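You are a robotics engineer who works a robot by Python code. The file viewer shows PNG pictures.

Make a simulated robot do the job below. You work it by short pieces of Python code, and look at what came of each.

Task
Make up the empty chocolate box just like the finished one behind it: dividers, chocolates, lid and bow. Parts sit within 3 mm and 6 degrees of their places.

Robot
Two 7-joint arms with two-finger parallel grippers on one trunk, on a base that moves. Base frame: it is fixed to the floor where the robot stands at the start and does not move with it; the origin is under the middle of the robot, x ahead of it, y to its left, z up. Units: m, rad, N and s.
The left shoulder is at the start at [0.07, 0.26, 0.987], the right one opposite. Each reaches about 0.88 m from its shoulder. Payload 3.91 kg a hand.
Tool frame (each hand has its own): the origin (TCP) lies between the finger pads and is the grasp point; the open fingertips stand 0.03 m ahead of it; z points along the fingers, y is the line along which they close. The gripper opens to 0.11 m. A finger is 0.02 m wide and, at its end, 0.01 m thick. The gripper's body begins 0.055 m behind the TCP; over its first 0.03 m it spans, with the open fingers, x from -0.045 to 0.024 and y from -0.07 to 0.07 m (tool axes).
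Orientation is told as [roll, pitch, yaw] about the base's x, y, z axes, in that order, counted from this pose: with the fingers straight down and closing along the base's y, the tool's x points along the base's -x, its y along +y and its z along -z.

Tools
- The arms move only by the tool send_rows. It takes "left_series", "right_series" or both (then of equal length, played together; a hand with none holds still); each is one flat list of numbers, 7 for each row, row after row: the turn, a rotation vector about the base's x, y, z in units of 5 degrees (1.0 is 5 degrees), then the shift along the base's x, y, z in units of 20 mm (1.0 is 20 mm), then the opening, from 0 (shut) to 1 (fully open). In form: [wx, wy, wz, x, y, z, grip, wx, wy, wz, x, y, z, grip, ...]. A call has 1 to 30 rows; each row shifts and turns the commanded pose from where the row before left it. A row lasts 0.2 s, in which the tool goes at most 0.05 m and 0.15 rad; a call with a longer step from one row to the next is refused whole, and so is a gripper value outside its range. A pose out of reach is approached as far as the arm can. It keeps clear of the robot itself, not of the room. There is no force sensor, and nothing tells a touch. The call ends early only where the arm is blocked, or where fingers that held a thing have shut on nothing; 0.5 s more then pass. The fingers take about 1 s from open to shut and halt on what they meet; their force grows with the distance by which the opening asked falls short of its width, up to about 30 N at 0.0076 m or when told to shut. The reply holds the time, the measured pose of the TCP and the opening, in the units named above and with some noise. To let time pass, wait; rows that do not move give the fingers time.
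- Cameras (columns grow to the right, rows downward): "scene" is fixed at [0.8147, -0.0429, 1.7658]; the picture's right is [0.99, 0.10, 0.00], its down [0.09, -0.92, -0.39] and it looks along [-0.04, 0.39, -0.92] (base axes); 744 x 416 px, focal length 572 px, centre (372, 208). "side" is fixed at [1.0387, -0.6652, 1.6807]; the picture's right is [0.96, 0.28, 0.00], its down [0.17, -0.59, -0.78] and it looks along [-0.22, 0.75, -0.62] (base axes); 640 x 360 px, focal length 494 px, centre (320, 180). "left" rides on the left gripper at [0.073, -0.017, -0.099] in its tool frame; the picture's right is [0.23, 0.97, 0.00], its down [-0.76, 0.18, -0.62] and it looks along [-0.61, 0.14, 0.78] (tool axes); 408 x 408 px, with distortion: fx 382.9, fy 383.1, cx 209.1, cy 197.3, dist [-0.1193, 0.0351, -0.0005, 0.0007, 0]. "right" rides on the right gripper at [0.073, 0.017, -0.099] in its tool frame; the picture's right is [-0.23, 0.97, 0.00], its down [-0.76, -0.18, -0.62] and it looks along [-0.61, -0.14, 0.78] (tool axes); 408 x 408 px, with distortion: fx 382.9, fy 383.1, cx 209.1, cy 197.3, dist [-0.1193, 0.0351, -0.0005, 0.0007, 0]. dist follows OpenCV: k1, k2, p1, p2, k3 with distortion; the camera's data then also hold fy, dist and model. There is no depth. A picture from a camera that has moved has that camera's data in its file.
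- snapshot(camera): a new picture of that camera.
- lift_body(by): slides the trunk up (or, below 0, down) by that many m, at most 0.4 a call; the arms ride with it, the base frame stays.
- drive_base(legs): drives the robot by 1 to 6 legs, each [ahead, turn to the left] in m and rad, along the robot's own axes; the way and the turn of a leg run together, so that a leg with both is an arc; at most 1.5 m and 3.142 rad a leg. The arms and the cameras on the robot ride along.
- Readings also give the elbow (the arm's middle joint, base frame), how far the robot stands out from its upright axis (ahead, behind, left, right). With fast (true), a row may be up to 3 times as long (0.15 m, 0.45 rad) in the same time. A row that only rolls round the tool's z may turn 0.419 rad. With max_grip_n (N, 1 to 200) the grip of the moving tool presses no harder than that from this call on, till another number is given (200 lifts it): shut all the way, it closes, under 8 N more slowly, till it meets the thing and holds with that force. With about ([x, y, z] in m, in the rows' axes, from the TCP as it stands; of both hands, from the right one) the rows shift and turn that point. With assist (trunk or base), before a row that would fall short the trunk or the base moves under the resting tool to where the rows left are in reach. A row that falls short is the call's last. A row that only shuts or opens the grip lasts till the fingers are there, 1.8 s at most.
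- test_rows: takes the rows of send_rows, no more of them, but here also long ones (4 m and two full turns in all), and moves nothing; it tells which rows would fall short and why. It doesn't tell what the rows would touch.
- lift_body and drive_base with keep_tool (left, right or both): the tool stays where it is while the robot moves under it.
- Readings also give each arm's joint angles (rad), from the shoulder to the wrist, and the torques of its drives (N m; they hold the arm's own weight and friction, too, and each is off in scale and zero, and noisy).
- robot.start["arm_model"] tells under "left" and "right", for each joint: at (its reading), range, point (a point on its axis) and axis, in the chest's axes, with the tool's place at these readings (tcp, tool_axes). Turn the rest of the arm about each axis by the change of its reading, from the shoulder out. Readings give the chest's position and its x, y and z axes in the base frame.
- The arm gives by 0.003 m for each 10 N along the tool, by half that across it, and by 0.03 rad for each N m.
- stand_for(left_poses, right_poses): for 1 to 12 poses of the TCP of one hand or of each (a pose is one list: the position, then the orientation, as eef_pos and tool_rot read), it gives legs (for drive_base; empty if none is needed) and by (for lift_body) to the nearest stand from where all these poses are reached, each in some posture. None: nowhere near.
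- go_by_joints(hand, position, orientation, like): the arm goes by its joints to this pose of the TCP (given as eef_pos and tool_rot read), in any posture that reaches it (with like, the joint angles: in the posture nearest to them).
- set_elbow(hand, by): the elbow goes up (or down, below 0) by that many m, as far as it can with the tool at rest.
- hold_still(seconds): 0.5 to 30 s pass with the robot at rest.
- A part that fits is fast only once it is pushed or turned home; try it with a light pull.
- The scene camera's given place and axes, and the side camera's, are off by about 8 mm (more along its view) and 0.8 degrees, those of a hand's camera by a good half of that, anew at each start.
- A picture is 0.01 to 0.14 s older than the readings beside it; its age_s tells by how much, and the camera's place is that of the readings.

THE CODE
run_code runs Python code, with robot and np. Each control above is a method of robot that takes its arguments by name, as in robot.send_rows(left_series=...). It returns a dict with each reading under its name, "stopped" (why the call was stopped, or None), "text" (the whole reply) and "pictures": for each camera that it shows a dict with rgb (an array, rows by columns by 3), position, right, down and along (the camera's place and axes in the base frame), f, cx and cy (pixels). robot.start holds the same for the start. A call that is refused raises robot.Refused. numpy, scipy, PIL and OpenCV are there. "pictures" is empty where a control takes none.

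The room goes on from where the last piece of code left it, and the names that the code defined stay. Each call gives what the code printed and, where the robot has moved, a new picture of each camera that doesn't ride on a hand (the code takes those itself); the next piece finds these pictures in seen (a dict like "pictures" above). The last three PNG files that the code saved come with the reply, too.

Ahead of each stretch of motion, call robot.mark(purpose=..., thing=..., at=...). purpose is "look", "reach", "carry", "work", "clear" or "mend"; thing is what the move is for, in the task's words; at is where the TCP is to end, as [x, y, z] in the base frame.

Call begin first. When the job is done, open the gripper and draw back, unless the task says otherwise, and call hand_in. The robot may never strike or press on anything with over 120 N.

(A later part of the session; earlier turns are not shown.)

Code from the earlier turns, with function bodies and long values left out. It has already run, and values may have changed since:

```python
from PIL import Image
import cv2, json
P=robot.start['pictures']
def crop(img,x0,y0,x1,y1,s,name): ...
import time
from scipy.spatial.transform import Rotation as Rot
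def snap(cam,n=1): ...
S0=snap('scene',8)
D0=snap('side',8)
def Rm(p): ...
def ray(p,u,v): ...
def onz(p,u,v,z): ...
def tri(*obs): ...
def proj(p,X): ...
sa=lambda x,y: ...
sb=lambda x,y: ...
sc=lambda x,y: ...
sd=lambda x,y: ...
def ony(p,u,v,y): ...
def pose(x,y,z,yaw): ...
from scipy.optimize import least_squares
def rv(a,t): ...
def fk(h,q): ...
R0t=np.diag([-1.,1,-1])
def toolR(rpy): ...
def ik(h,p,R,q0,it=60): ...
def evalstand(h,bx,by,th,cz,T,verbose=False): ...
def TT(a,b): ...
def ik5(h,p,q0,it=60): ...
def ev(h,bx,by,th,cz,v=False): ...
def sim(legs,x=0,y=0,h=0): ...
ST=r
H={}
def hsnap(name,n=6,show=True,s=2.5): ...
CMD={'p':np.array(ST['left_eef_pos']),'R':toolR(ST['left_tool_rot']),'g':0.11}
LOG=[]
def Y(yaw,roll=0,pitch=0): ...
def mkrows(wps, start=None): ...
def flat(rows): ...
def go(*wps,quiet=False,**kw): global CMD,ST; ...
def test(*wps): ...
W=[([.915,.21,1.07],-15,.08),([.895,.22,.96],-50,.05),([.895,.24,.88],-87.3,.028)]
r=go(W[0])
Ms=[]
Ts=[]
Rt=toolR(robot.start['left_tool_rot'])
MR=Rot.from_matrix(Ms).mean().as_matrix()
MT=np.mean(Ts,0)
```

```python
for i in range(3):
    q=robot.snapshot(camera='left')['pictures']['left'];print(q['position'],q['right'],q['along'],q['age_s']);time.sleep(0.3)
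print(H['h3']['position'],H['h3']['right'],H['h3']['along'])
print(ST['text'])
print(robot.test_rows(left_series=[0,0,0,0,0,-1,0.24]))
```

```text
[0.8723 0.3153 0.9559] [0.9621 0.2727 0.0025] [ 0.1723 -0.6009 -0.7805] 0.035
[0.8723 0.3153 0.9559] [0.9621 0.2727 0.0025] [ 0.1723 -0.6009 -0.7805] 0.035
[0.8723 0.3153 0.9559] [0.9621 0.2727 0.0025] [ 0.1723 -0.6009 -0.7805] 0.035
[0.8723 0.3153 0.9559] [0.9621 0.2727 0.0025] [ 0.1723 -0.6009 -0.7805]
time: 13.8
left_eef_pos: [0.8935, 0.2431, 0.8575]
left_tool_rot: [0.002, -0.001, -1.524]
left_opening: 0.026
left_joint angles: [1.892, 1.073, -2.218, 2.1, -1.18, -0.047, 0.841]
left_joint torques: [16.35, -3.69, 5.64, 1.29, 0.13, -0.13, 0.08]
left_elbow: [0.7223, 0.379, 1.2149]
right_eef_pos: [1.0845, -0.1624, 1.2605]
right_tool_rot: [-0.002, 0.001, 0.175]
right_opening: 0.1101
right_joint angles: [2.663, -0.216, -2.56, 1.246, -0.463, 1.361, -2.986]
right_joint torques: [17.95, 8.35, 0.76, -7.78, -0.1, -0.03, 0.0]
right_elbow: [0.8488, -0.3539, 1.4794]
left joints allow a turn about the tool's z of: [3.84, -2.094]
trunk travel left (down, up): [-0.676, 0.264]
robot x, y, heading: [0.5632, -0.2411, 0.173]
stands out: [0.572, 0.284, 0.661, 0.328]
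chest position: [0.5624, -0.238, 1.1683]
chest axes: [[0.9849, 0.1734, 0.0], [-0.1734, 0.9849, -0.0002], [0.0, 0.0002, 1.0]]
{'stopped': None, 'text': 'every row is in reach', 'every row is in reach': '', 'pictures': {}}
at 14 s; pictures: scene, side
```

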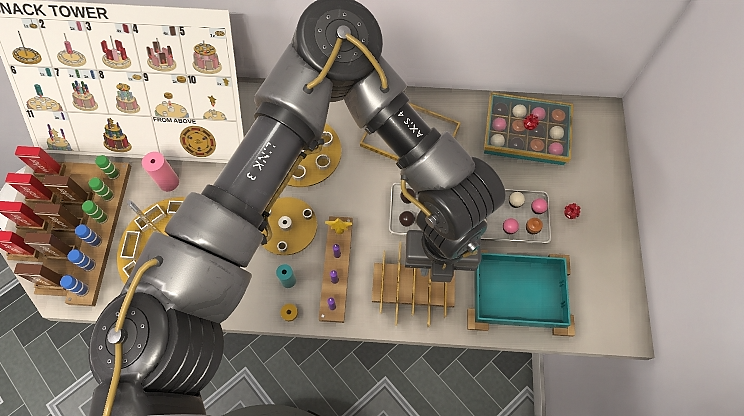

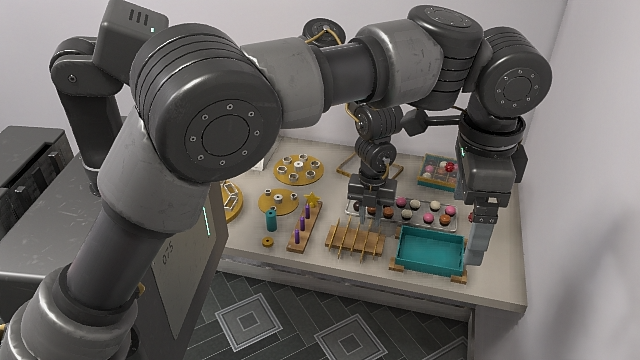

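```python
MT=np.array([0.073,-0.017,-0.0987])
def toolpose(p):
    R=Rm(p)@MR.T;return np.array(p['position'])-R@MT,R
def rpy(R): return np.degrees(Rot.from_matrix(R@R0t.T).as_euler('xyz'))
def mkcam(p,o,R):
    q={k:p[k] for k in ('f','cx','cy','fy','dist','rgb','frgb') if k in p};q.update(position=o,right=R[:,0],down=R[:,1],along=R[:,2]);return q
def handcam(p,m,d=None,tool=False):
    t,R=toolpose(p) if not tool else (np.zeros(3),np.eye(3))
    if d is not None and not tool: t=t+d[:3];R=Rot.from_rotvec(d[3:]).as_matrix()@R
    return mkcam(p,t+R@(MT+m[:3]),R@MR@Rot.from_rotvec(m[3:6]).as_matrix())
def fixcam(p,m): return mkcam(p,p['position']+m[:3],Rm(p)@Rot.from_rotvec(m[3:]).as_matrix())
for k,p in H.items(): t,R=toolpose(p);print(k,t,rpy(R))
OB={}
def add(v,s,d,off=(0,0)):
    for n,(x,y) in d.items(): OB.setdefault(n,{})[v]=(off[0]+x/s,off[1]+y/s)
add('h0',2.5,dict(bBL=(652,74),bBR=(541,323),bFR=(349,259),c3=(855,41),c9=(745,125),c4=(838,121),c5=(800,182),c10=(696,217),c6=(767,269),c7=(717,320),bow=(665,392),tc=(240,411),jBL=(681,56)))
add('h1',2.5,dict(bFL=(433,169),bBL=(733,153),bBR=(711,470),bFR=(468,483),jFL=(400,124),jBL=(757,104),tc=(429,645),c9=(874,152),c10=(854,282),c5=(974,189),c6=(968,302),c7=(927,381),d5f=(426,22),d5b=(729,5),rFR=(489,56),rBR=(667,46)))
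add('h2',2.5,dict(bFL=(551,378),bBL=(888,154),jFL=(495,342),jBL=(880,64)))
add('h2',5,dict(d2f=(88,111),d3f=(331,183),d4f=(377,412),d5f=(597,475),rFR=(778,444),rBR=(1159,160),n4c=(771,82),n4f=(557,258)),(60,0))
add('h3',2.5,dict(d1f=(39,422),d2f=(165,511),d4f=(403,555),d5f=(537,517),n4c=(469,274),n4f=(430,434),rBR=(741,137)))
add('S',4,dict(bFL=(544,1004),bFR=(920,1022),bBL=(547,733),bBR=(904,753),bow=(930,564),c3=(424,543),c4=(511,521),c5=(592,526),c6=(708,517),c7=(798,543),c9=(556,614),c10=(684,622),rFR=(457,940),rBR=(461,792)),(340,70))
add('S',6,dict(d1f=(125,503),d2f=(218,573),d3f=(317,515),d4f=(411,583),d5f=(512,523),d5b=(518,145),d1b=(146,121),d2b=(241,70),d3b=(332,135),d4b=(427,80),jFL=(644,595),jBL=(647,116)),(360,230))
add('D',8,dict(bFL=(652,425),bFR=(1178,527),bBL=(695,162),bBR=(1196,250),bow=(1269,99),c9=(734,72),c10=(909,102),c7=(1084,44),d1b=(194,103),d2b=(286,83),d3b=(358,127),d4b=(453,108),d5b=(527,152),rBR=(568,237),rFR=(533,394)),(315,205))
add('S',2.2,dict(tc=(1438,786)));add('D',2.5,dict(tc=(1317,766)))
FO={'h0':((123,219),(872,378)),'h1':((228,238),(782,357)),'h2':((336,262),(686,337)),'h3':((420,278),(609,319))}
names=[n for n in OB if len(OB[n])>1]
def cams(x):
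    c={k:handcam(p,x[:6]) for k,p in H.items()};c['S']=fixcam(S0,x[6:12]);c['D']=fixcam(D0,x[12:18]);return c
c0=cams(np.zeros(18))
X0=np.array([tri(*[(c0[v],*uv) for v,uv in OB[n].items()])[0] for n in names])
def resid(x,v=False):
    c=cams(x);X=x[20:].reshape(-1,3);out=[]
    for w in c:
        ii=[i for i,n in enumerate(names) if w in OB[n]]
        e=proj(c[w],X[ii])-np.array([OB[names[i]][w] for i in ii]);out+=list(e.ravel()/0.4)
        if v: print(w,np.sqrt((e**2).mean()).round(2),[(names[i],ee.round(1)) for i,ee in zip(ii,e) if np.abs(ee).max()>0.9])
    for w,(a,b) in FO.items():
        g=H[w]['st']['left_opening']/2;ct=handcam(H[w],x[:6],tool=True)
        e=proj(ct,np.array([[x[18],-g,x[19]],[x[18],g,x[19]]]))-np.array([a,b])/2.5;out+=list(e.ravel()/0.8)
        if v: print('finger',w,e.ravel().round(1))
    out+=list(x[:3]/.004)+list(x[3:6]/.008)+list(x[6:9]/.008)+list(x[9:12]/.014)+list(x[12:15]/.008)+list(x[15:18]/.014)+[(x[18]-.009)/.003,(x[19]-.03)/.002]
    return np.array(out)
sol=least_squares(resid,np.r_[np.zeros(18),.01,.03,X0.ravel()],x_scale=1e-3,loss='soft_l1',f_scale=2)
x=sol.x;resid(x,True);sdv=np.sqrt(np.diag(np.linalg.inv(sol.jac.T@sol.jac)))
print(x[:6],sdv[:6]);print(x[6:12],x[12:18],x[18:20],sdv[18:20])
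PT=dict(zip(names,x[20:].reshape(-1,3)))
for i,n in enumerate(names): print(n,PT[n],sdv[20+3*i:23+3*i])
CAL=x[:18].copy()
```

```text
h0 [0.9445 0.203  1.2076] [0.0051 0.0484 9.9803]
h1 [0.9165 0.2077 1.0678] [ -0.255    0.0586 -15.1342]
h2 [0.8956 0.2181 0.9575] [ -0.2606   0.0362 -50.1343]
h3 [0.8931 0.2431 0.8574] [  0.1795  -0.0842 -87.2831]
h0 0.54 [('bBL', array([0.3, 1.6])), ('bBR', array([-1.1,  1. ]))]
h1 0.52 [('jBL', array([ 0.8, -1.2])), ('jFL', array([ 1.1, -0.2])), ('d5f', array([ 0.9, -0.2])), ('rFR', array([ 0.9, -0.1])), ('rBR', array([ 0.9, -0.2]))]
h2 0.5 [('bBL', array([-1.9,  0.3]))]
h3 0.25 []
S 0.53 [('bFL', array([ 2. , -0.9])), ('jFL', array([1.1, 0.2])), ('rFR', array([0.4, 1.5])), ('d1f', array([-1.7, -0.4]))]
D 0.27 []
finger h0 [-2.1 -0.7  0.2  0.2]
finger h1 [-0.1  0.5 -0.5  0.2]
finger h2 [ 0.6 -0.2 -0.7 -0.5]
finger h3 [ 1.4  0.5 -1.8 -0.4]
code17:45: RuntimeWarning: invalid value encountered in sqrt
  x=sol.x;resid(x,True);sdv=np.sqrt(np.diag(np.linalg.inv(sol.jac.T@sol.jac)))
[-0.0021  0.0033  0.0058  0.0043  0.0072 -0.0033] [0.0008 0.0004 0.002  0.0022 0.0024 0.0022]
[-0.0003  0.0225 -0.0006 -0.025  -0.0008  0.0068] [-0.0049  0.0063 -0.0104 -0.0004 -0.0051 -0.0058] [0.0113 0.0283] [0.0006 0.002 ]
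bBL [0.9701 0.2934 0.7861] [0.0008 0.0006 0.0029]
bBR [1.1265 0.2978 0.7869] [0.0014 0.001  0.0029]
bFR [1.1297 0.1786 0.7887] [0.0012 0.001  0.0027]
c3 [0.9093 0.3751 0.7969] [0.0021 0.0104 0.0262]
c9 [0.974  0.3535 0.775 ] [0.0009 0.001  0.0034]
c4 [ -53353.535  -162745.4493  384903.418 ] [nan nan nan]
c5 [0.9873 0.396  0.7824] [0.0015 0.0019 0.0047]
c10 [1.032  0.3547 0.7759] [0.0011 0.001  0.0033]
c6 [1.0422 0.4088 0.777 ] [0.0016 0.0017 0.0041]
c7 [1.0847 0.3997 0.7756] [0.0014 0.0012 0.0033]
bow [1.1477 0.3984 0.7678] [0.0017 0.0017 0.0037]
tc [1.2806 0.1435 0.7567] [0.0018 0.0014 0.0029]
jBL [0.9586 0.3075 0.7575] [0.001  0.0006 0.0037]
bFL [0.9749 0.1741 0.785 ] [0.0008 0.0007 0.0027]
jFL [0.9621 0.1605 0.7651] [0.0007 0.0008 0.0028]
d5f [0.9205 0.1753 0.7763] [0.0003 0.0006 0.0023]
d5b [0.9161 0.2871 0.7816] [0.0006 0.0007 0.0033]
rFR [0.9365 0.198  0.7654] [0.0006 0.0006 0.0028]
rBR [0.9347 0.2683 0.7628] [0.0004 0.0005 0.0026]
d2f [0.8356 0.1544 0.7783] [0.0004 0.0007 0.0022]
d3f [0.8641 0.1731 0.7746] [0.0004 0.0007 0.0028]
d4f [0.8924 0.1563 0.778 ] [0.0004 0.0007 0.0023]
n4c [0.89   0.2307 0.7752] [0.0003 0.0005 0.0024]
n4f [0.8909 0.1925 0.7776] [0.0003 0.0006 0.0023]
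d1f [0.8055 0.1713 0.7769] [0.0007 0.001  0.0024]
d1b [0.8044 0.2873 0.7729] [0.0007 0.0015 0.0041]
d2b [0.8316 0.3062 0.7727] [0.0008 0.0016 0.004 ]
d3b [0.8604 0.2866 0.7778] [0.0007 0.0014 0.0039]
d4b [0.888  0.3074 0.7753] [0.0008 0.0015 0.0038]
at 14 s; pictures: none, as the robot has not moved
```

```python
def gcrop(p,x0,y0,x1,y1,s,name,segs=None,cam=None,gam=1.0,pts=None):
    a=(255*(p['frgb']/255)**gam).astype(np.uint8)
    im=np.array(Image.fromarray(a).crop((x0,y0,x1,y1)).resize((int((x1-x0)*s),int((y1-y0)*s)),Image.BICUBIC))
    if segs is not None:
        for A,B in segs:
            uv=(proj(cam,np.linspace(A,B,12))-[x0,y0])*s-0.5
            if np.abs(uv).max()<2e4: cv2.polylines(im,[np.round(uv*16).astype(np.int32)],False,(255,0,255),1,cv2.LINE_AA,4)
    if pts is not None:
        for uv in pts:
            uv=(np.array(uv)-[x0,y0])*s-0.5;cv2.circle(im,tuple(int(v) for v in np.round(uv*16)),24,(255,0,0),-1,cv2.LINE_AA,4)
    if name: Image.fromarray(im).save(name)
    return im
gcrop(H['h3'],0,0,310,240,4.5,'a.png',gam=0.8)
gcrop(H['h1'],150,0,320,210,6,'b.png',gam=0.7)
gcrop(H['h2'],185,10,408,250,5,'c.png',gam=0.7)
```

```text
at 14 s; pictures: a.png, b.png, c.png
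```

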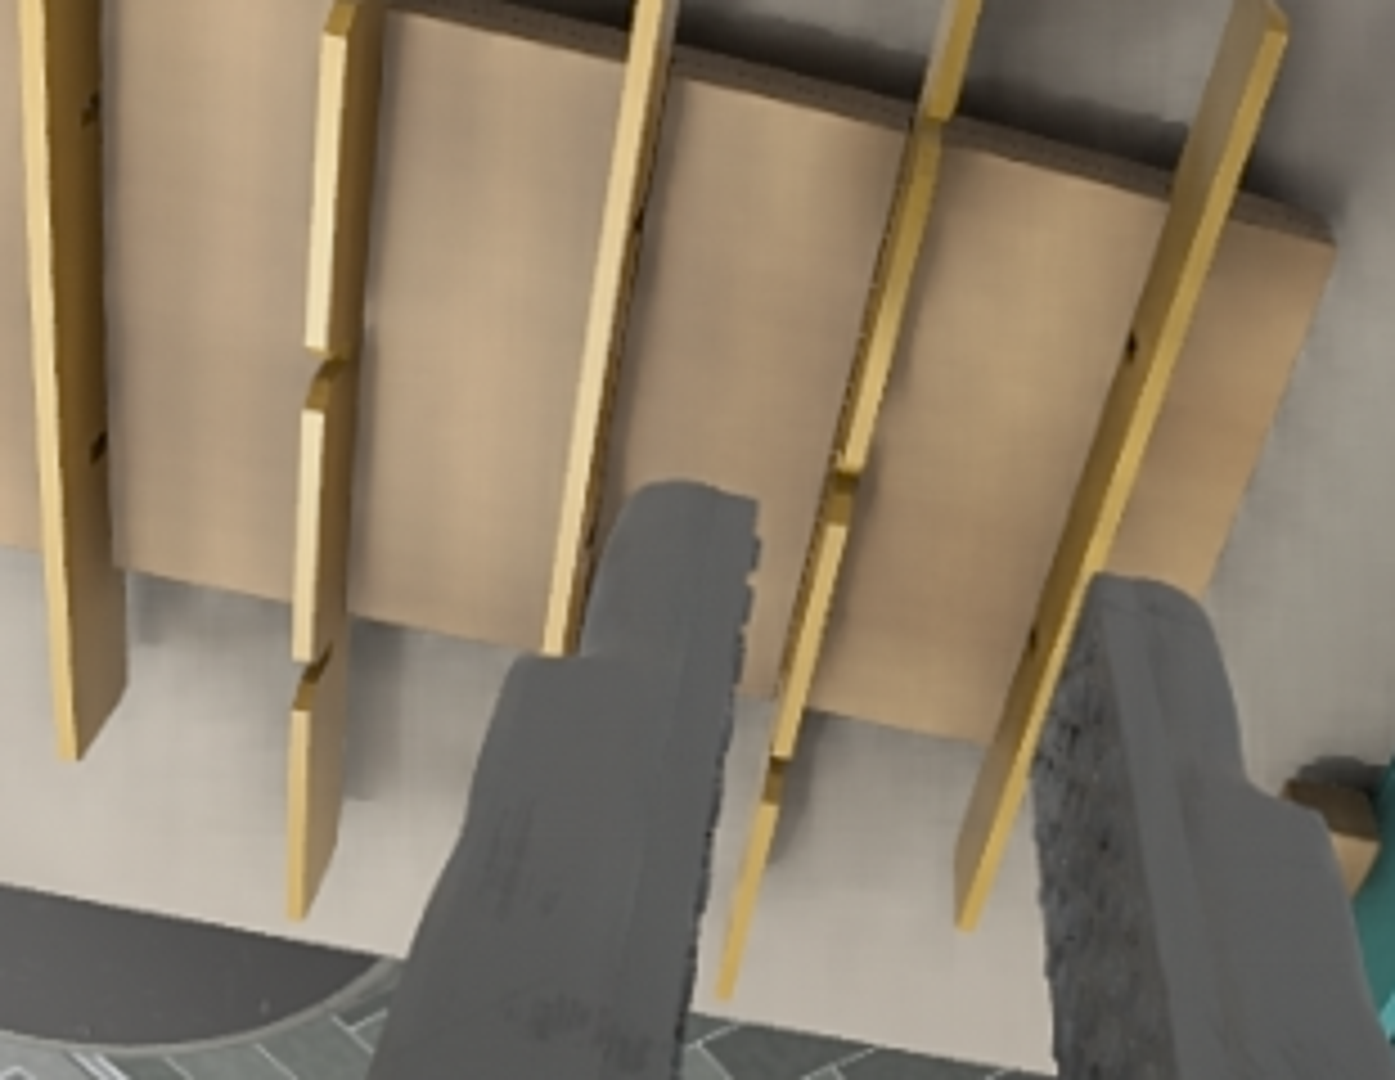

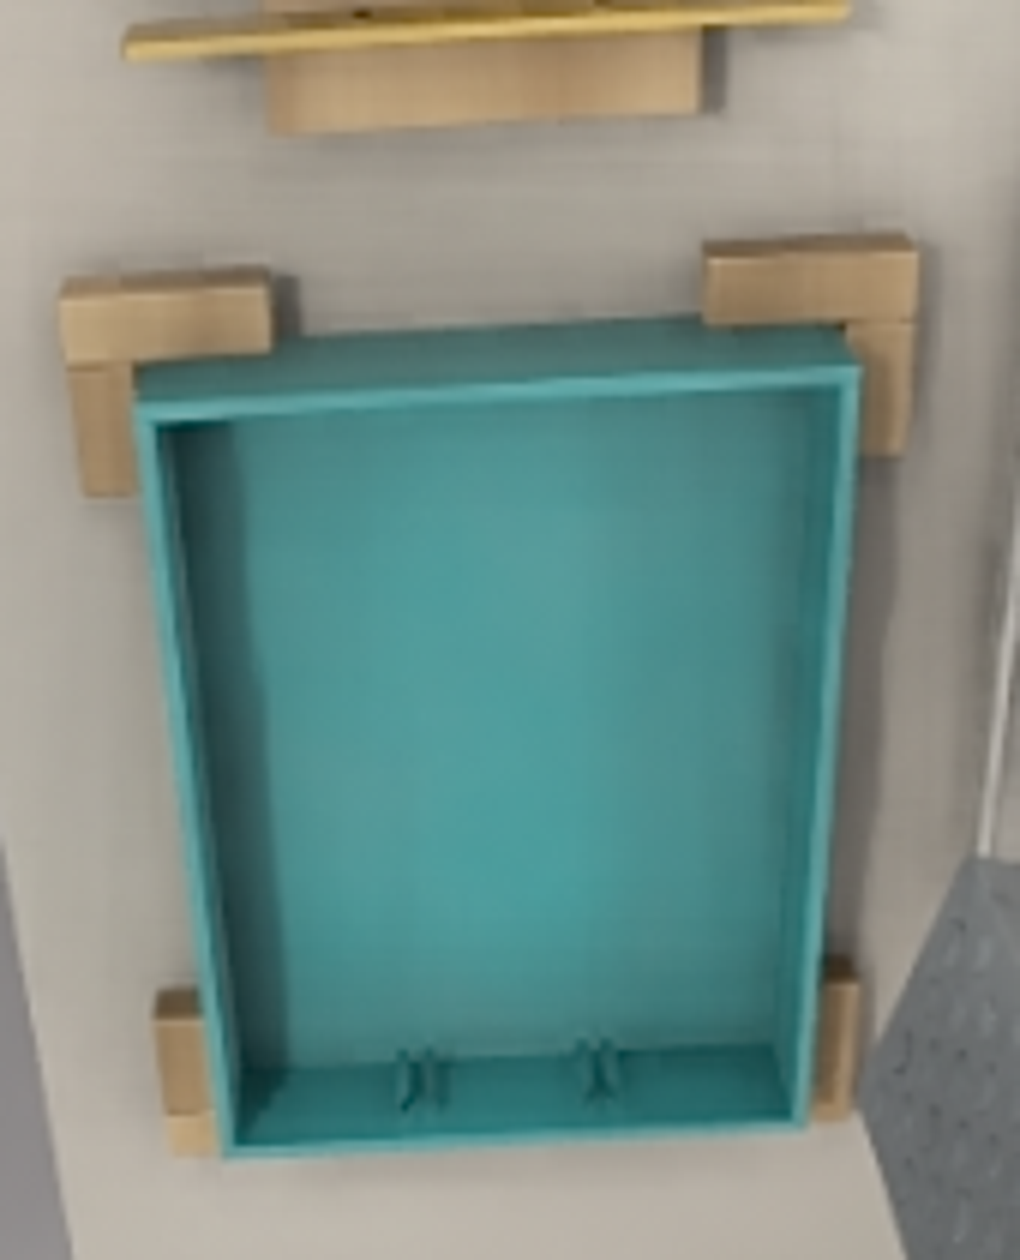

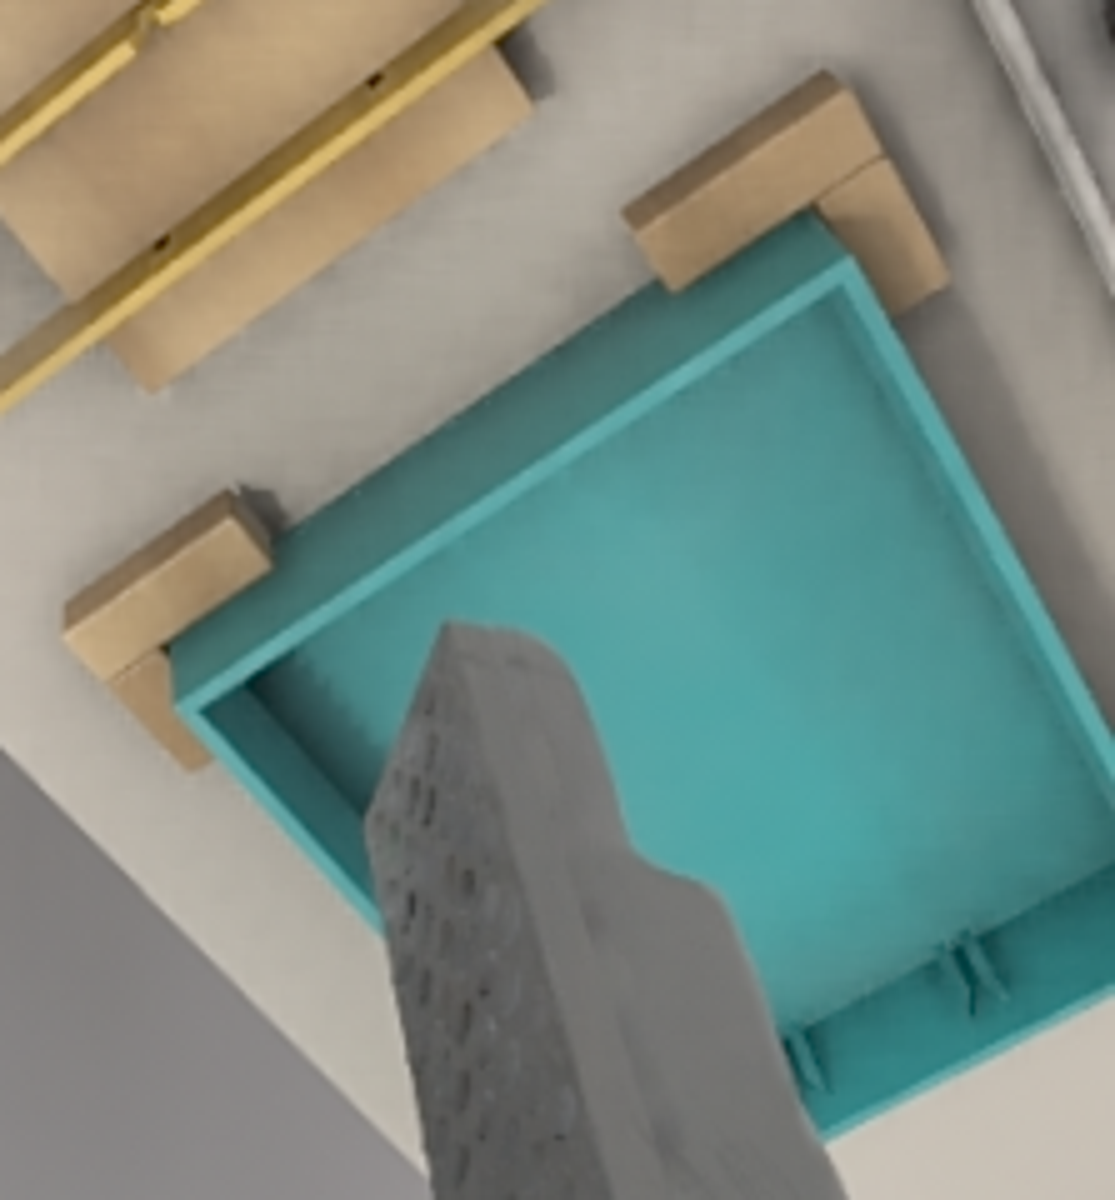

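```python
from scipy.ndimage import map_coordinates, gaussian_filter
PR=dict(bx=1.05,by=.236,ba=.035,BL=.158,BW=.12,wt=.003,zt=.784,zf=.753,z0=.75,zj=.762,jo=.0125,jl=.036,
 rx=.862,ry=.231,ra=.035,RL=.146,RW=.07,zr=.762,zd=.775,th=.0024,LL=.151,LS=.113,pit=.038,nw=.007,fx=.011,fz=.03,fy=0.,ty=-.1)
for i in range(5): PR[f'u{i}']=(i-2)*.028;PR[f'v{i}']=0.;PR[f'a{i}']=0.
for i in range(18): PR[f'm{i}']=CAL[i]
PRIOR={**{f'm{i}':(0,s) for i,s in enumerate([.003]*3+[.006]*3+[.008]*3+[.014]*3+[.008]*3+[.014]*3)},'fz':(.03,.001),'fx':(.01,.002),'fy':(0,.0005)}
for i in range(5): PRIOR[f'u{i}']=((i-2)*.028,.0005);PRIOR[f'v{i}']=(0,.002);PRIOR[f'a{i}']=(0,.004)
def Bx(q,u,v,z): c,s=np.cos(q['ba']),np.sin(q['ba']);return np.array([q['bx']+c*u-s*v,q['by']+s*u+c*v,z])
def Rk(q,u,v,z): c,s=np.cos(q['ra']),np.sin(q['ra']);return np.array([q['rx']+c*u-s*v,q['ry']+s*u+c*v,z])
def bo(a,b,z='zt'): return lambda q:Bx(q,a*q['BL']/2,b*q['BW']/2,q[z])
def bi(a,b,z='zt'): return lambda q:Bx(q,a*(q['BL']/2-q['wt']),b*(q['BW']/2-q['wt']),q[z])
def jg(a,b,z='zj',e=0): return lambda q:Bx(q,a*(q['BL']/2+q['jo']),b*(q['BW']/2+q['jo']-e*q['jl']),q[z])
def rk(a,b,z='zr'): return lambda q:Rk(q,a*q['RL']/2,b*q['RW']/2,q[z])
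def dv(i,e=0,n=0,ns=0,side=0):
    def f(q):
        v=e*(q['LL'] if i%2 else q['LS'])/2+n*q['pit']+ns*q['nw']/2
        return Rk(q,q[f'u{i}']-q[f'a{i}']*v+side*q['th']/2,q[f'v{i}']+v,q['zd'])
    return f
PO=[]
def addp(v,s,off,lst,sig=0.4):
    for f,(x,y) in lst: PO.append((v,f,np.array([off[0]+x/s,off[1]+y/s]),sig))
addp('h3',4.5,(0,0),[(dv(0,-1),(72,760)),(dv(1,-1),(297,919)),(dv(3,-1),(724,998)),(dv(4,-1),(965,931)),(dv(4,1),(1277,31)),
 (dv(1,0,1,-1),(336,35)),(dv(1,0,0,1),(317,350)),(dv(1,0,0,-1),(313,411)),(dv(1,0,-1,1),(304,659)),(dv(1,0,-1,-1),(302,711)),
 (dv(3,0,0,1),(849,472)),(dv(3,0,0,-1),(835,524)),(dv(3,0,-1,1),(782,758)),(dv(3,0,-1,-1),(769,803)),(dv(3,0,1,1),(940,120)),(rk(1,1),(1337,245))])
addp('h1',6,(150,0),[(bo(-1,-1),(138,407)),(bo(-1,1),(859,367)),(bo(1,1),(808,1128)),(bo(1,-1),(223,1160)),(bi(-1,-1),(157,425)),(bi(1,-1),(236,1146)),(bi(-1,1),(839,385)),(bi(1,1),(793,1116)),
 (jg(-1,-1),(59,299)),(jg(-1,1),(919,251)),(jg(-1,-1,e=1),(271,287)),(jg(-1,1,e=1),(706,262)),(rk(1,-1),(273,135)),(rk(1,1),(701,112)),(dv(4,-1),(123,52)),(dv(4,1),(850,11))])
addp('h2',5,(185,10),[(bo(-1,-1),(176,706)),(bo(-1,1),(851,256)),(bi(-1,-1),(200,711)),(bi(-1,1),(843,282)),(jg(-1,-1),(64,634)),(jg(-1,1),(845,88)),(jg(-1,1,'z0'),(826,69)),(jg(-1,-1,e=1),(237,513)),(jg(-1,1,e=1),(635,233)),(jg(-1,1,'z0',1),(621,211)),(jg(-1,-1,'z0'),(66,606)),(rk(1,-1),(153,394)),(rk(1,1),(534,110))])
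addp('h2',5,(60,0),[(dv(1,-1),(88,111)),(dv(2,-1),(331,183)),(dv(3,-1),(377,412)),(dv(4,-1),(597,475)),(dv(3,0,0,1),(786,70)),(dv(3,0,0,-1),(756,96)),(dv(3,0,-1,1),(572,245)),(dv(3,0,-1,-1),(543,271))])
addp('h0',2.5,(0,0),[(bo(-1,1),(652,74)),(bo(1,1),(541,323)),(bo(1,-1),(349,259))],0.7)
addp('S',6,(360,230),[(dv(0,-1),(125,503)),(dv(1,-1),(218,573)),(dv(2,-1),(317,515)),(dv(3,-1),(411,583)),(dv(4,-1),(512,523))],3)
addp('S',6,(360,230),[(dv(4,1),(518,145)),(dv(0,1),(146,121)),(dv(1,1),(241,70)),(dv(2,1),(332,135)),(dv(3,1),(427,80)),(bo(-1,1),(700,137)),(bo(1,1),(1236,170)),(bo(1,-1),(1261,570)),(rk(-1,1),(85,200)),(rk(1,1),(571,228))],0.6)
addp('D',8,(315,205),[(bo(-1,-1),(652,425)),(bo(1,-1),(1178,527)),(bo(-1,1),(695,162)),(bo(1,1),(1196,250)),(dv(0,1),(194,103)),(dv(1,1),(286,83)),(dv(3,1),(453,108)),(rk(1,1),(568,237)),(rk(1,-1),(533,394))],0.6)
EO=[] # (view,fA,fB,uv samples,sigma)
def getm(q): return np.array([q[f'm{i}'] for i in range(18)])
def camof(q,v):
    m=getm(q)
    if v=='S': return fixcam(S0,m[6:12])
    if v=='D': return fixcam(D0,m[12:18])
    return handcam(H[v],m[:6])
def undist(p,uv):
    xd,yd=(uv[:,0]-p['cx'])/p['f'],(uv[:,1]-p['cy'])/p.get('fy',p['f']);x,y=xd,yd
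    if 'dist' in p:
        k1,k2,p1,p2,k3=p['dist']
        for i in range(12):
            r2=x*x+y*y;f=1+k1*r2+k2*r2**2
            x,y=(xd-2*p1*x*y-p2*(r2+2*x*x))/f,(yd-p1*(r2+2*y*y)-2*p2*x*y)/f
    return np.c_[x,y,np.ones(len(x))]
def lineres(c,R,A,B,n3):
    l=np.cross((A-c['position'])@R,(B-c['position'])@R);l/=np.hypot(l[0],l[1]);return n3@l*c['f']
def res2(q,v=False):
    C={w:camof(q,w) for w in set([o[0] for o in PO]+[o[0] for o in EO])};RR={w:Rm(c) for w,c in C.items()};out=[]
    for k,(w,f,uv,s) in enumerate(PO):
        e=proj(C[w],f(q))[0]-uv;out+=list(e/s)
        if v and np.abs(e).max()>2.2*s: print('pt',k,w,uv.round(1),e.round(1))
    for k,(w,fa,fb,n3,s,uv) in enumerate(EO):
        e=lineres(C[w],RR[w],fa(q),fb(q),n3);out+=list(e/s/np.sqrt(max(1,len(e)/3)))
        if v: print('edge',k,w,len(e),e.mean().round(2),e.std().round(2),end=' | ')
    for w,(a,b) in FO.items():
        g=H[w]['st']['left_opening']/2+q['fy'];ct=handcam(H[w],getm(q)[:6],tool=True)
        e=proj(ct,np.array([[q['fx'],-g,q['fz']],[q['fx'],g,q['fz']]]))-np.array([a,b])/2.5;out+=list(e.ravel()/1.0)
        if v: print('finger',w,e.ravel().round(1))
    out+=[(q[k]-m)/s for k,(m,s) in PRIOR.items()]
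    return np.array(out)
def solve(keys=None,v=True):
    keys=keys or list(PR);x0=np.array([PR[k] for k in keys])
    f=lambda x:np.r_[res2({**PR,**dict(zip(keys,x))}),(x-x0)/0.05]
    s=least_squares(f,x0,x_scale=1e-3,loss='soft_l1',f_scale=2,max_nfev=25);PR.update(zip(keys,s.x));sd=np.sqrt(np.diag(np.linalg.inv(s.jac.T@s.jac)))
    if v: res2(PR,True);print(', '.join(f'{k}={PR[k]*1000:.1f}±{d*1000:.1f}' for k,d in zip(keys,sd)))
t=time.time();solve();print(time.time()-t)
```

```text
pt 9 h3 [ 67.1 158. ] [ 0.2 -0.9]
pt 22 h1 [289.8  64.2] [0.9 0.1]
pt 49 h2 [217.2  14. ] [ 0.9 -1.1]
pt 53 h0 [260.8  29.6] [-1.6  2.8]
pt 54 h0 [216.4 129.2] [-2.7  2. ]
pt 55 h0 [139.6 103.6] [-2.6  1.4]
finger h0 [-2.2 -0.5 -0.8 -0.2]
finger h1 [-0.3  0.5 -0.6  0. ]
finger h2 [ 0.1 -0.3 -0.1 -0.5]
finger h3 [ 0.6  0.4 -0.6 -0.1]
bx=1051.1±0.6, by=239.8±0.7, ba=35.7±3.4, BL=156.9±0.6, BW=119.7±0.5, wt=2.9±0.2, zt=787.7±1.8, zf=753.0±50.0, z0=758.1±1.8, zj=767.7±1.8, jo=12.8±0.2, jl=35.5±0.2, rx=862.1±0.3, ry=232.9±0.5, ra=38.1±3.8, RL=147.2±0.8, RW=70.0±0.3, zr=766.9±1.7, zd=780.0±1.4, th=2.4±50.0, LL=148.8±0.6, LS=112.2±0.4, pit=38.0±0.2, nw=6.3±0.2, fx=11.7±0.7, fz=29.6±1.0, fy=0.5±0.3, ty=-100.0±50.0, u0=-56.2±0.3, v0=0.6±0.5, a0=-0.8±3.6, u1=-28.5±0.3, v1=0.0±0.3, a1=1.4±2.5, u2=0.3±0.3, v2=-0.1±0.4, a2=1.1±3.6, u3=28.0±0.3, v3=-0.8±0.2, a3=-0.4±2.4, u4=56.3±0.3, v4=-0.2±0.2, a4=-1.7±2.5, m0=-0.8±0.8, m1=1.1±0.5, m2=6.0±1.4, m3=-0.7±2.3, m4=20.8±2.7, m5=0.5±2.5, m6=1.3±6.6, m7=1.7±6.6, m8=-1.7±4.2, m9=-3.6±6.5, m10=-1.6±6.4, m11=-0.6±4.2, m12=-1.8±6.8, m13=1.4±6.0, m14=-2.3±6.4, m15=1.6±5.2, m16=-6.3±5.2, m17=-1.2±5.6
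3.0838327407836914
at 14 s; pictures: none, as the robot has not moved
```

```python
def camof(q,v):
    m=getm(q)
    if v=='S': return fixcam(S0,m[6:12])
    if v=='D': return fixcam(D0,m[12:18])
    d=np.array([q[f'{v}_{i}'] for i in range(6)]) if f'{v}_0' in q else None
    return handcam(H[v],m[:6],d)
def freeview(v,sp,sr):
    for i in range(6): PR.setdefault(f'{v}_{i}',0.);PRIOR[f'{v}_{i}']=(0,sp if i<3 else sr)
freeview('h0',.001,.003);freeview('h1',.001,.0015);freeview('h2',.0003,.001);freeview('h3',.0003,.001)
def edgepts(c,A,B,r=2.0,t0=.05,t1=.95,mask=None,thr=4,step=3):
    n=int(max(3,np.linalg.norm(np.diff(proj(c,np.array([A+(B-A)*t0,A+(B-A)*t1])),axis=0))/step));n=min(n,150)
    ts=np.linspace(t0,t1,n);uv=proj(c,A+np.outer(ts,B-A));d=proj(c,A+np.outer(ts+1e-3,B-A))-uv;d/=np.linalg.norm(d,axis=1)[:,None];nn=d[:,::-1]*[1,-1]
    im=c['frgb'];h,w=im.shape[:2];s=np.arange(-r-.5,r+.51,.1);out=[]
    for u,dd,n_ in zip(uv,d,nn):
        if not(3<u[0]<w-3 and 3<u[1]<h-3): continue
        if mask is not None and mask[int(u[1]),int(u[0])]: continue
        pp=u[None,None]+s[None,:,None]*n_+np.array([-1,0,1])[:,None,None]*dd-0.5
        x0,y0=max(0,int(u[0])-12),max(0,int(u[1])-12);sub=im[y0:y0+25,x0:x0+25]
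        pr=np.stack([map_coordinates(sub[...,k],[pp[...,1]-y0,pp[...,0]-x0],order=3,mode='nearest').mean(0) for k in range(3)],1)
        g=np.linalg.norm(pr[10:]-pr[:-10],axis=1);j=g.argmax()
        if 0<j<len(g)-1 and g[j]>thr: out.append(u+s[j+5]*n_)
    return np.array(out).reshape(-1,2)
def handmask(v):
    p=H[v];ct=handcam(p,getm(PR)[:6],tool=True);g=p['st']['left_opening']/2;m=np.zeros((408,408),np.uint8)
    cv2.fillPoly(m,[np.array([[0,250],[408,310],[408,408],[0,408]])],1)
    for s in(-1,1):
        for z0,z1,t0,t1 in[(.03,.012,.011,.012),(.012,-.04,.017,.021)]:
            X=np.array([[x,s*(g+y*t),z] for x in(-.012,.0125) for z,t in((z0,t0),(z1,t1)) for y in(0,1)])
            cv2.fillConvexPoly(m,cv2.convexHull(proj(ct,X).astype(np.int32)),1)
    return cv2.dilate(m,np.ones((7,7),np.uint8))>0
def addedge(v,fa,fb,sig=0.3,**kw):
    c=camof(PR,v);uv=edgepts(c,fa(PR),fb(PR),mask=handmask(v) if v in H else None,**kw)
    if len(uv)<3: return
    n3=undist(c,uv)
    for it in range(3):
        m=n3[:,:2].mean(0);e=(n3[:,:2]-m)@np.linalg.svd(n3[:,:2]-m)[2][1]*c['f'];k=np.abs(e-np.median(e))<max(.3,2*1.48*np.median(np.abs(e-np.median(e))));n3,uv=n3[k],uv[k]
        if len(uv)<3: return
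    EO.append((v,fa,fb,n3,sig,uv))
solve(v=False)
def base_edges():
    EO.clear()
    for v in('h0','h1','h2'):
        addedge(v,bo(-1,-1),bo(1,-1));addedge(v,bo(1,-1),bo(1,1));addedge(v,bo(-1,1),bo(1,1))
    for v in('h1','h2','h3'):
        addedge(v,bo(-1,-1),bo(-1,1),r=1.5);addedge(v,bi(-1,-1),bi(1,-1),r=1.2);addedge(v,bi(-1,-1),bi(-1,1),r=1.2)
        addedge(v,bo(-1,-1,'z0'),bo(-1,1,'z0'),t0=.3,t1=.7,r=3)
        addedge(v,rk(1,-1),rk(1,1));addedge(v,dv(4,-1,side=1),dv(4,1,side=1),r=1.5)
    for v in('h1','h2'):
        addedge(v,bi(1,-1,'zf'),bi(1,1,'zf'),r=4,thr=3,sig=.6)
    addedge('h3',bo(-1,-1),bo(1,-1),r=1.5)
    for v in('h2','h3'):
        for t0,t1 in[(.02,.09),(.16,.27),(.37,.47),(.55,.66),(.73,.84),(.92,.98)]:
            addedge(v,rk(-1,-1),rk(1,-1),t0=t0,t1=t1,sig=.5);
            if v=='h3': addedge(v,rk(-1,1),rk(1,1),t0=t0,t1=t1,sig=.5)
    for i in range(3): addedge('h3',dv(i,-1,side=-1),dv(i,1,side=-1),r=1.5);addedge('h3',dv(i,-1,side=1),dv(i,1,side=1),r=1.5)
    addedge('h3',dv(3,-1,side=1),dv(3,1,side=1),r=1.5);addedge('h2',dv(3,-1,side=1),dv(3,1,side=1),r=1.5);addedge('h2',dv(2,-1,side=1),dv(2,1,side=1),r=1.5)
    for v in 'SD':
        addedge(v,bo(1,-1),bo(1,1));addedge(v,bo(-1,1),bo(1,1))
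PR['zf']=.761
base_edges();solve(v=False);base_edges();solve()
ims=[gcrop(H[v],0,0,408,280,2.2,None,pts=np.vstack([e[5] for e in EO if e[0]==v])) for v in('h0','h1','h2','h3')]
Image.fromarray(np.vstack([np.hstack(ims[:2]),np.hstack(ims[2:])])).save('a.png')
```

```text
pt 0 h3 [ 16.  168.9] [-0.9  0. ]
pt 9 h3 [ 67.1 158. ] [-0.1 -1.1]
pt 19 h1 [187.2 193.3] [ 0.7 -1.1]
pt 24 h1 [159.8  49.8] [ 0.9 -0.1]
pt 49 h2 [217.2  14. ] [ 1.  -0.8]
edge 0 h0 33 -0.41 0.11 | edge 1 h0 24 -0.02 0.08 | edge 2 h0 24 0.33 0.08 | edge 3 h1 30 -1.48 0.16 | edge 4 h1 29 -0.83 0.18 | edge 5 h1 32 -0.1 0.19 | edge 6 h2 12 0.24 0.09 | edge 7 h2 28 -0.19 0.1 | edge 8 h1 30 -0.1 0.13 | edge 9 h1 35 0.82 0.12 | edge 10 h1 34 0.18 0.21 | edge 11 h1 14 -0.01 0.15 | edge 12 h1 19 -0.12 0.16 | edge 13 h1 35 -0.11 0.18 | edge 14 h2 48 -0.39 0.08 | edge 15 h2 9 0.34 0.06 | edge 16 h2 46 0.02 0.09 | edge 17 h2 19 -0.19 0.07 | edge 18 h2 23 -0.09 0.09 | edge 19 h2 48 0.11 0.08 | edge 20 h3 53 -0.29 0.09 | edge 21 h3 20 -0.05 0.1 | edge 22 h3 53 0.29 0.1 | edge 23 h3 26 -0.02 0.07 | edge 24 h3 20 0.22 0.41 | edge 25 h3 35 0.06 0.1 | edge 26 h1 22 0.64 0.15 | edge 27 h2 14 -0.39 0.1 | edge 28 h3 19 0.07 0.11 | edge 29 h2 6 0.04 0.12 | edge 30 h2 7 0.15 0.08 | edge 31 h3 10 -0.02 0.11 | edge 32 h3 11 0.01 0.06 | edge 33 h3 11 0.02 0.09 | edge 34 h3 8 0.08 0.09 | edge 35 h3 11 0.02 0.09 | edge 36 h3 6 0.04 0.12 | edge 37 h3 54 -0.03 0.17 | edge 38 h3 55 -0.07 0.19 | edge 39 h3 54 -0.05 0.16 | edge 40 h3 54 -0.2 0.19 | edge 41 h3 35 -0.05 0.09 | edge 42 h3 32 0.0 0.11 | edge 43 h3 69 -0.04 0.12 | edge 44 h2 35 0.13 0.1 | edge 45 h2 16 0.02 0.09 | edge 46 S 18 -0.11 0.24 | edge 47 S 23 0.38 0.24 | edge 48 D 5 -0.1 0.08 | edge 49 D 16 0.25 0.14 | finger h0 [-1.2 -0.2 -0.5 -0.2]
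finger h1 [ 0.1  0.7 -0.4 -0. ]
finger h2 [ 0.1 -0.2  0.1 -0.5]
finger h3 [ 0.3  0.3 -0.3 -0.2]
bx=1048.6±0.6, by=238.4±0.8, ba=32.9±3.4, BL=155.4±0.5, BW=118.2±0.4, wt=2.6±0.1, zt=790.9±1.6, zf=764.0±1.7, z0=760.3±1.6, zj=771.3±1.6, jo=12.7±0.1, jl=35.1±0.2, rx=861.5±0.4, ry=232.1±0.7, ra=33.7±3.4, RL=145.2±0.7, RW=69.5±0.3, zr=771.5±1.6, zd=783.3±1.5, th=2.2±0.1, LL=147.2±0.6, LS=111.0±0.4, pit=37.6±0.2, nw=6.2±0.2, fx=10.2±0.8, fz=29.4±1.0, fy=0.7±0.3, ty=-100.0±50.0, u0=-56.0±0.3, v0=0.1±0.4, a0=0.0±2.2, u1=-27.9±0.2, v1=-0.2±0.2, a1=-0.3±1.7, u2=0.1±0.2, v2=-0.1±0.3, a2=1.8±2.0, u3=27.9±0.2, v3=-0.7±0.2, a3=-1.1±1.8, u4=55.9±0.3, v4=-0.1±0.2, a4=-2.0±1.8, m0=-1.9±0.9, m1=2.4±0.4, m2=5.0±1.4, m3=1.5±2.2, m4=10.9±2.8, m5=-0.9±2.5, m6=-1.7±6.5, m7=-0.8±6.5, m8=-4.5±3.9, m9=-0.7±6.5, m10=1.1±6.3, m11=-5.1±3.9, m12=-5.6±6.9, m13=0.3±5.6, m14=-3.1±6.0, m15=3.7±5.2, m16=-4.3±5.2, m17=-5.1±4.7, h0_0=-0.3±0.9, h0_1=-0.6±0.9, h0_2=3.5±1.5, h0_3=-0.1±2.2, h0_4=0.2±2.2, h0_5=-0.5±2.3, h1_0=-1.5±0.6, h1_1=1.7±0.7, h1_2=0.6±0.6, h1_3=0.9±1.5, h1_4=-0.8±1.4, h1_5=0.3±1.1, h2_0=0.0±0.3, h2_1=0.5±0.4, h2_2=-0.4±0.3, h2_3=0.7±1.0, h2_4=0.6±0.9, h2_5=-1.0±0.9, h3_0=0.1±0.3, h3_1=-0.7±0.4, h3_2=0.1±0.3, h3_3=-0.6±1.0, h3_4=0.0±0.9, h3_5=1.0±0.9
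at 14 s; pictures: a.png
```

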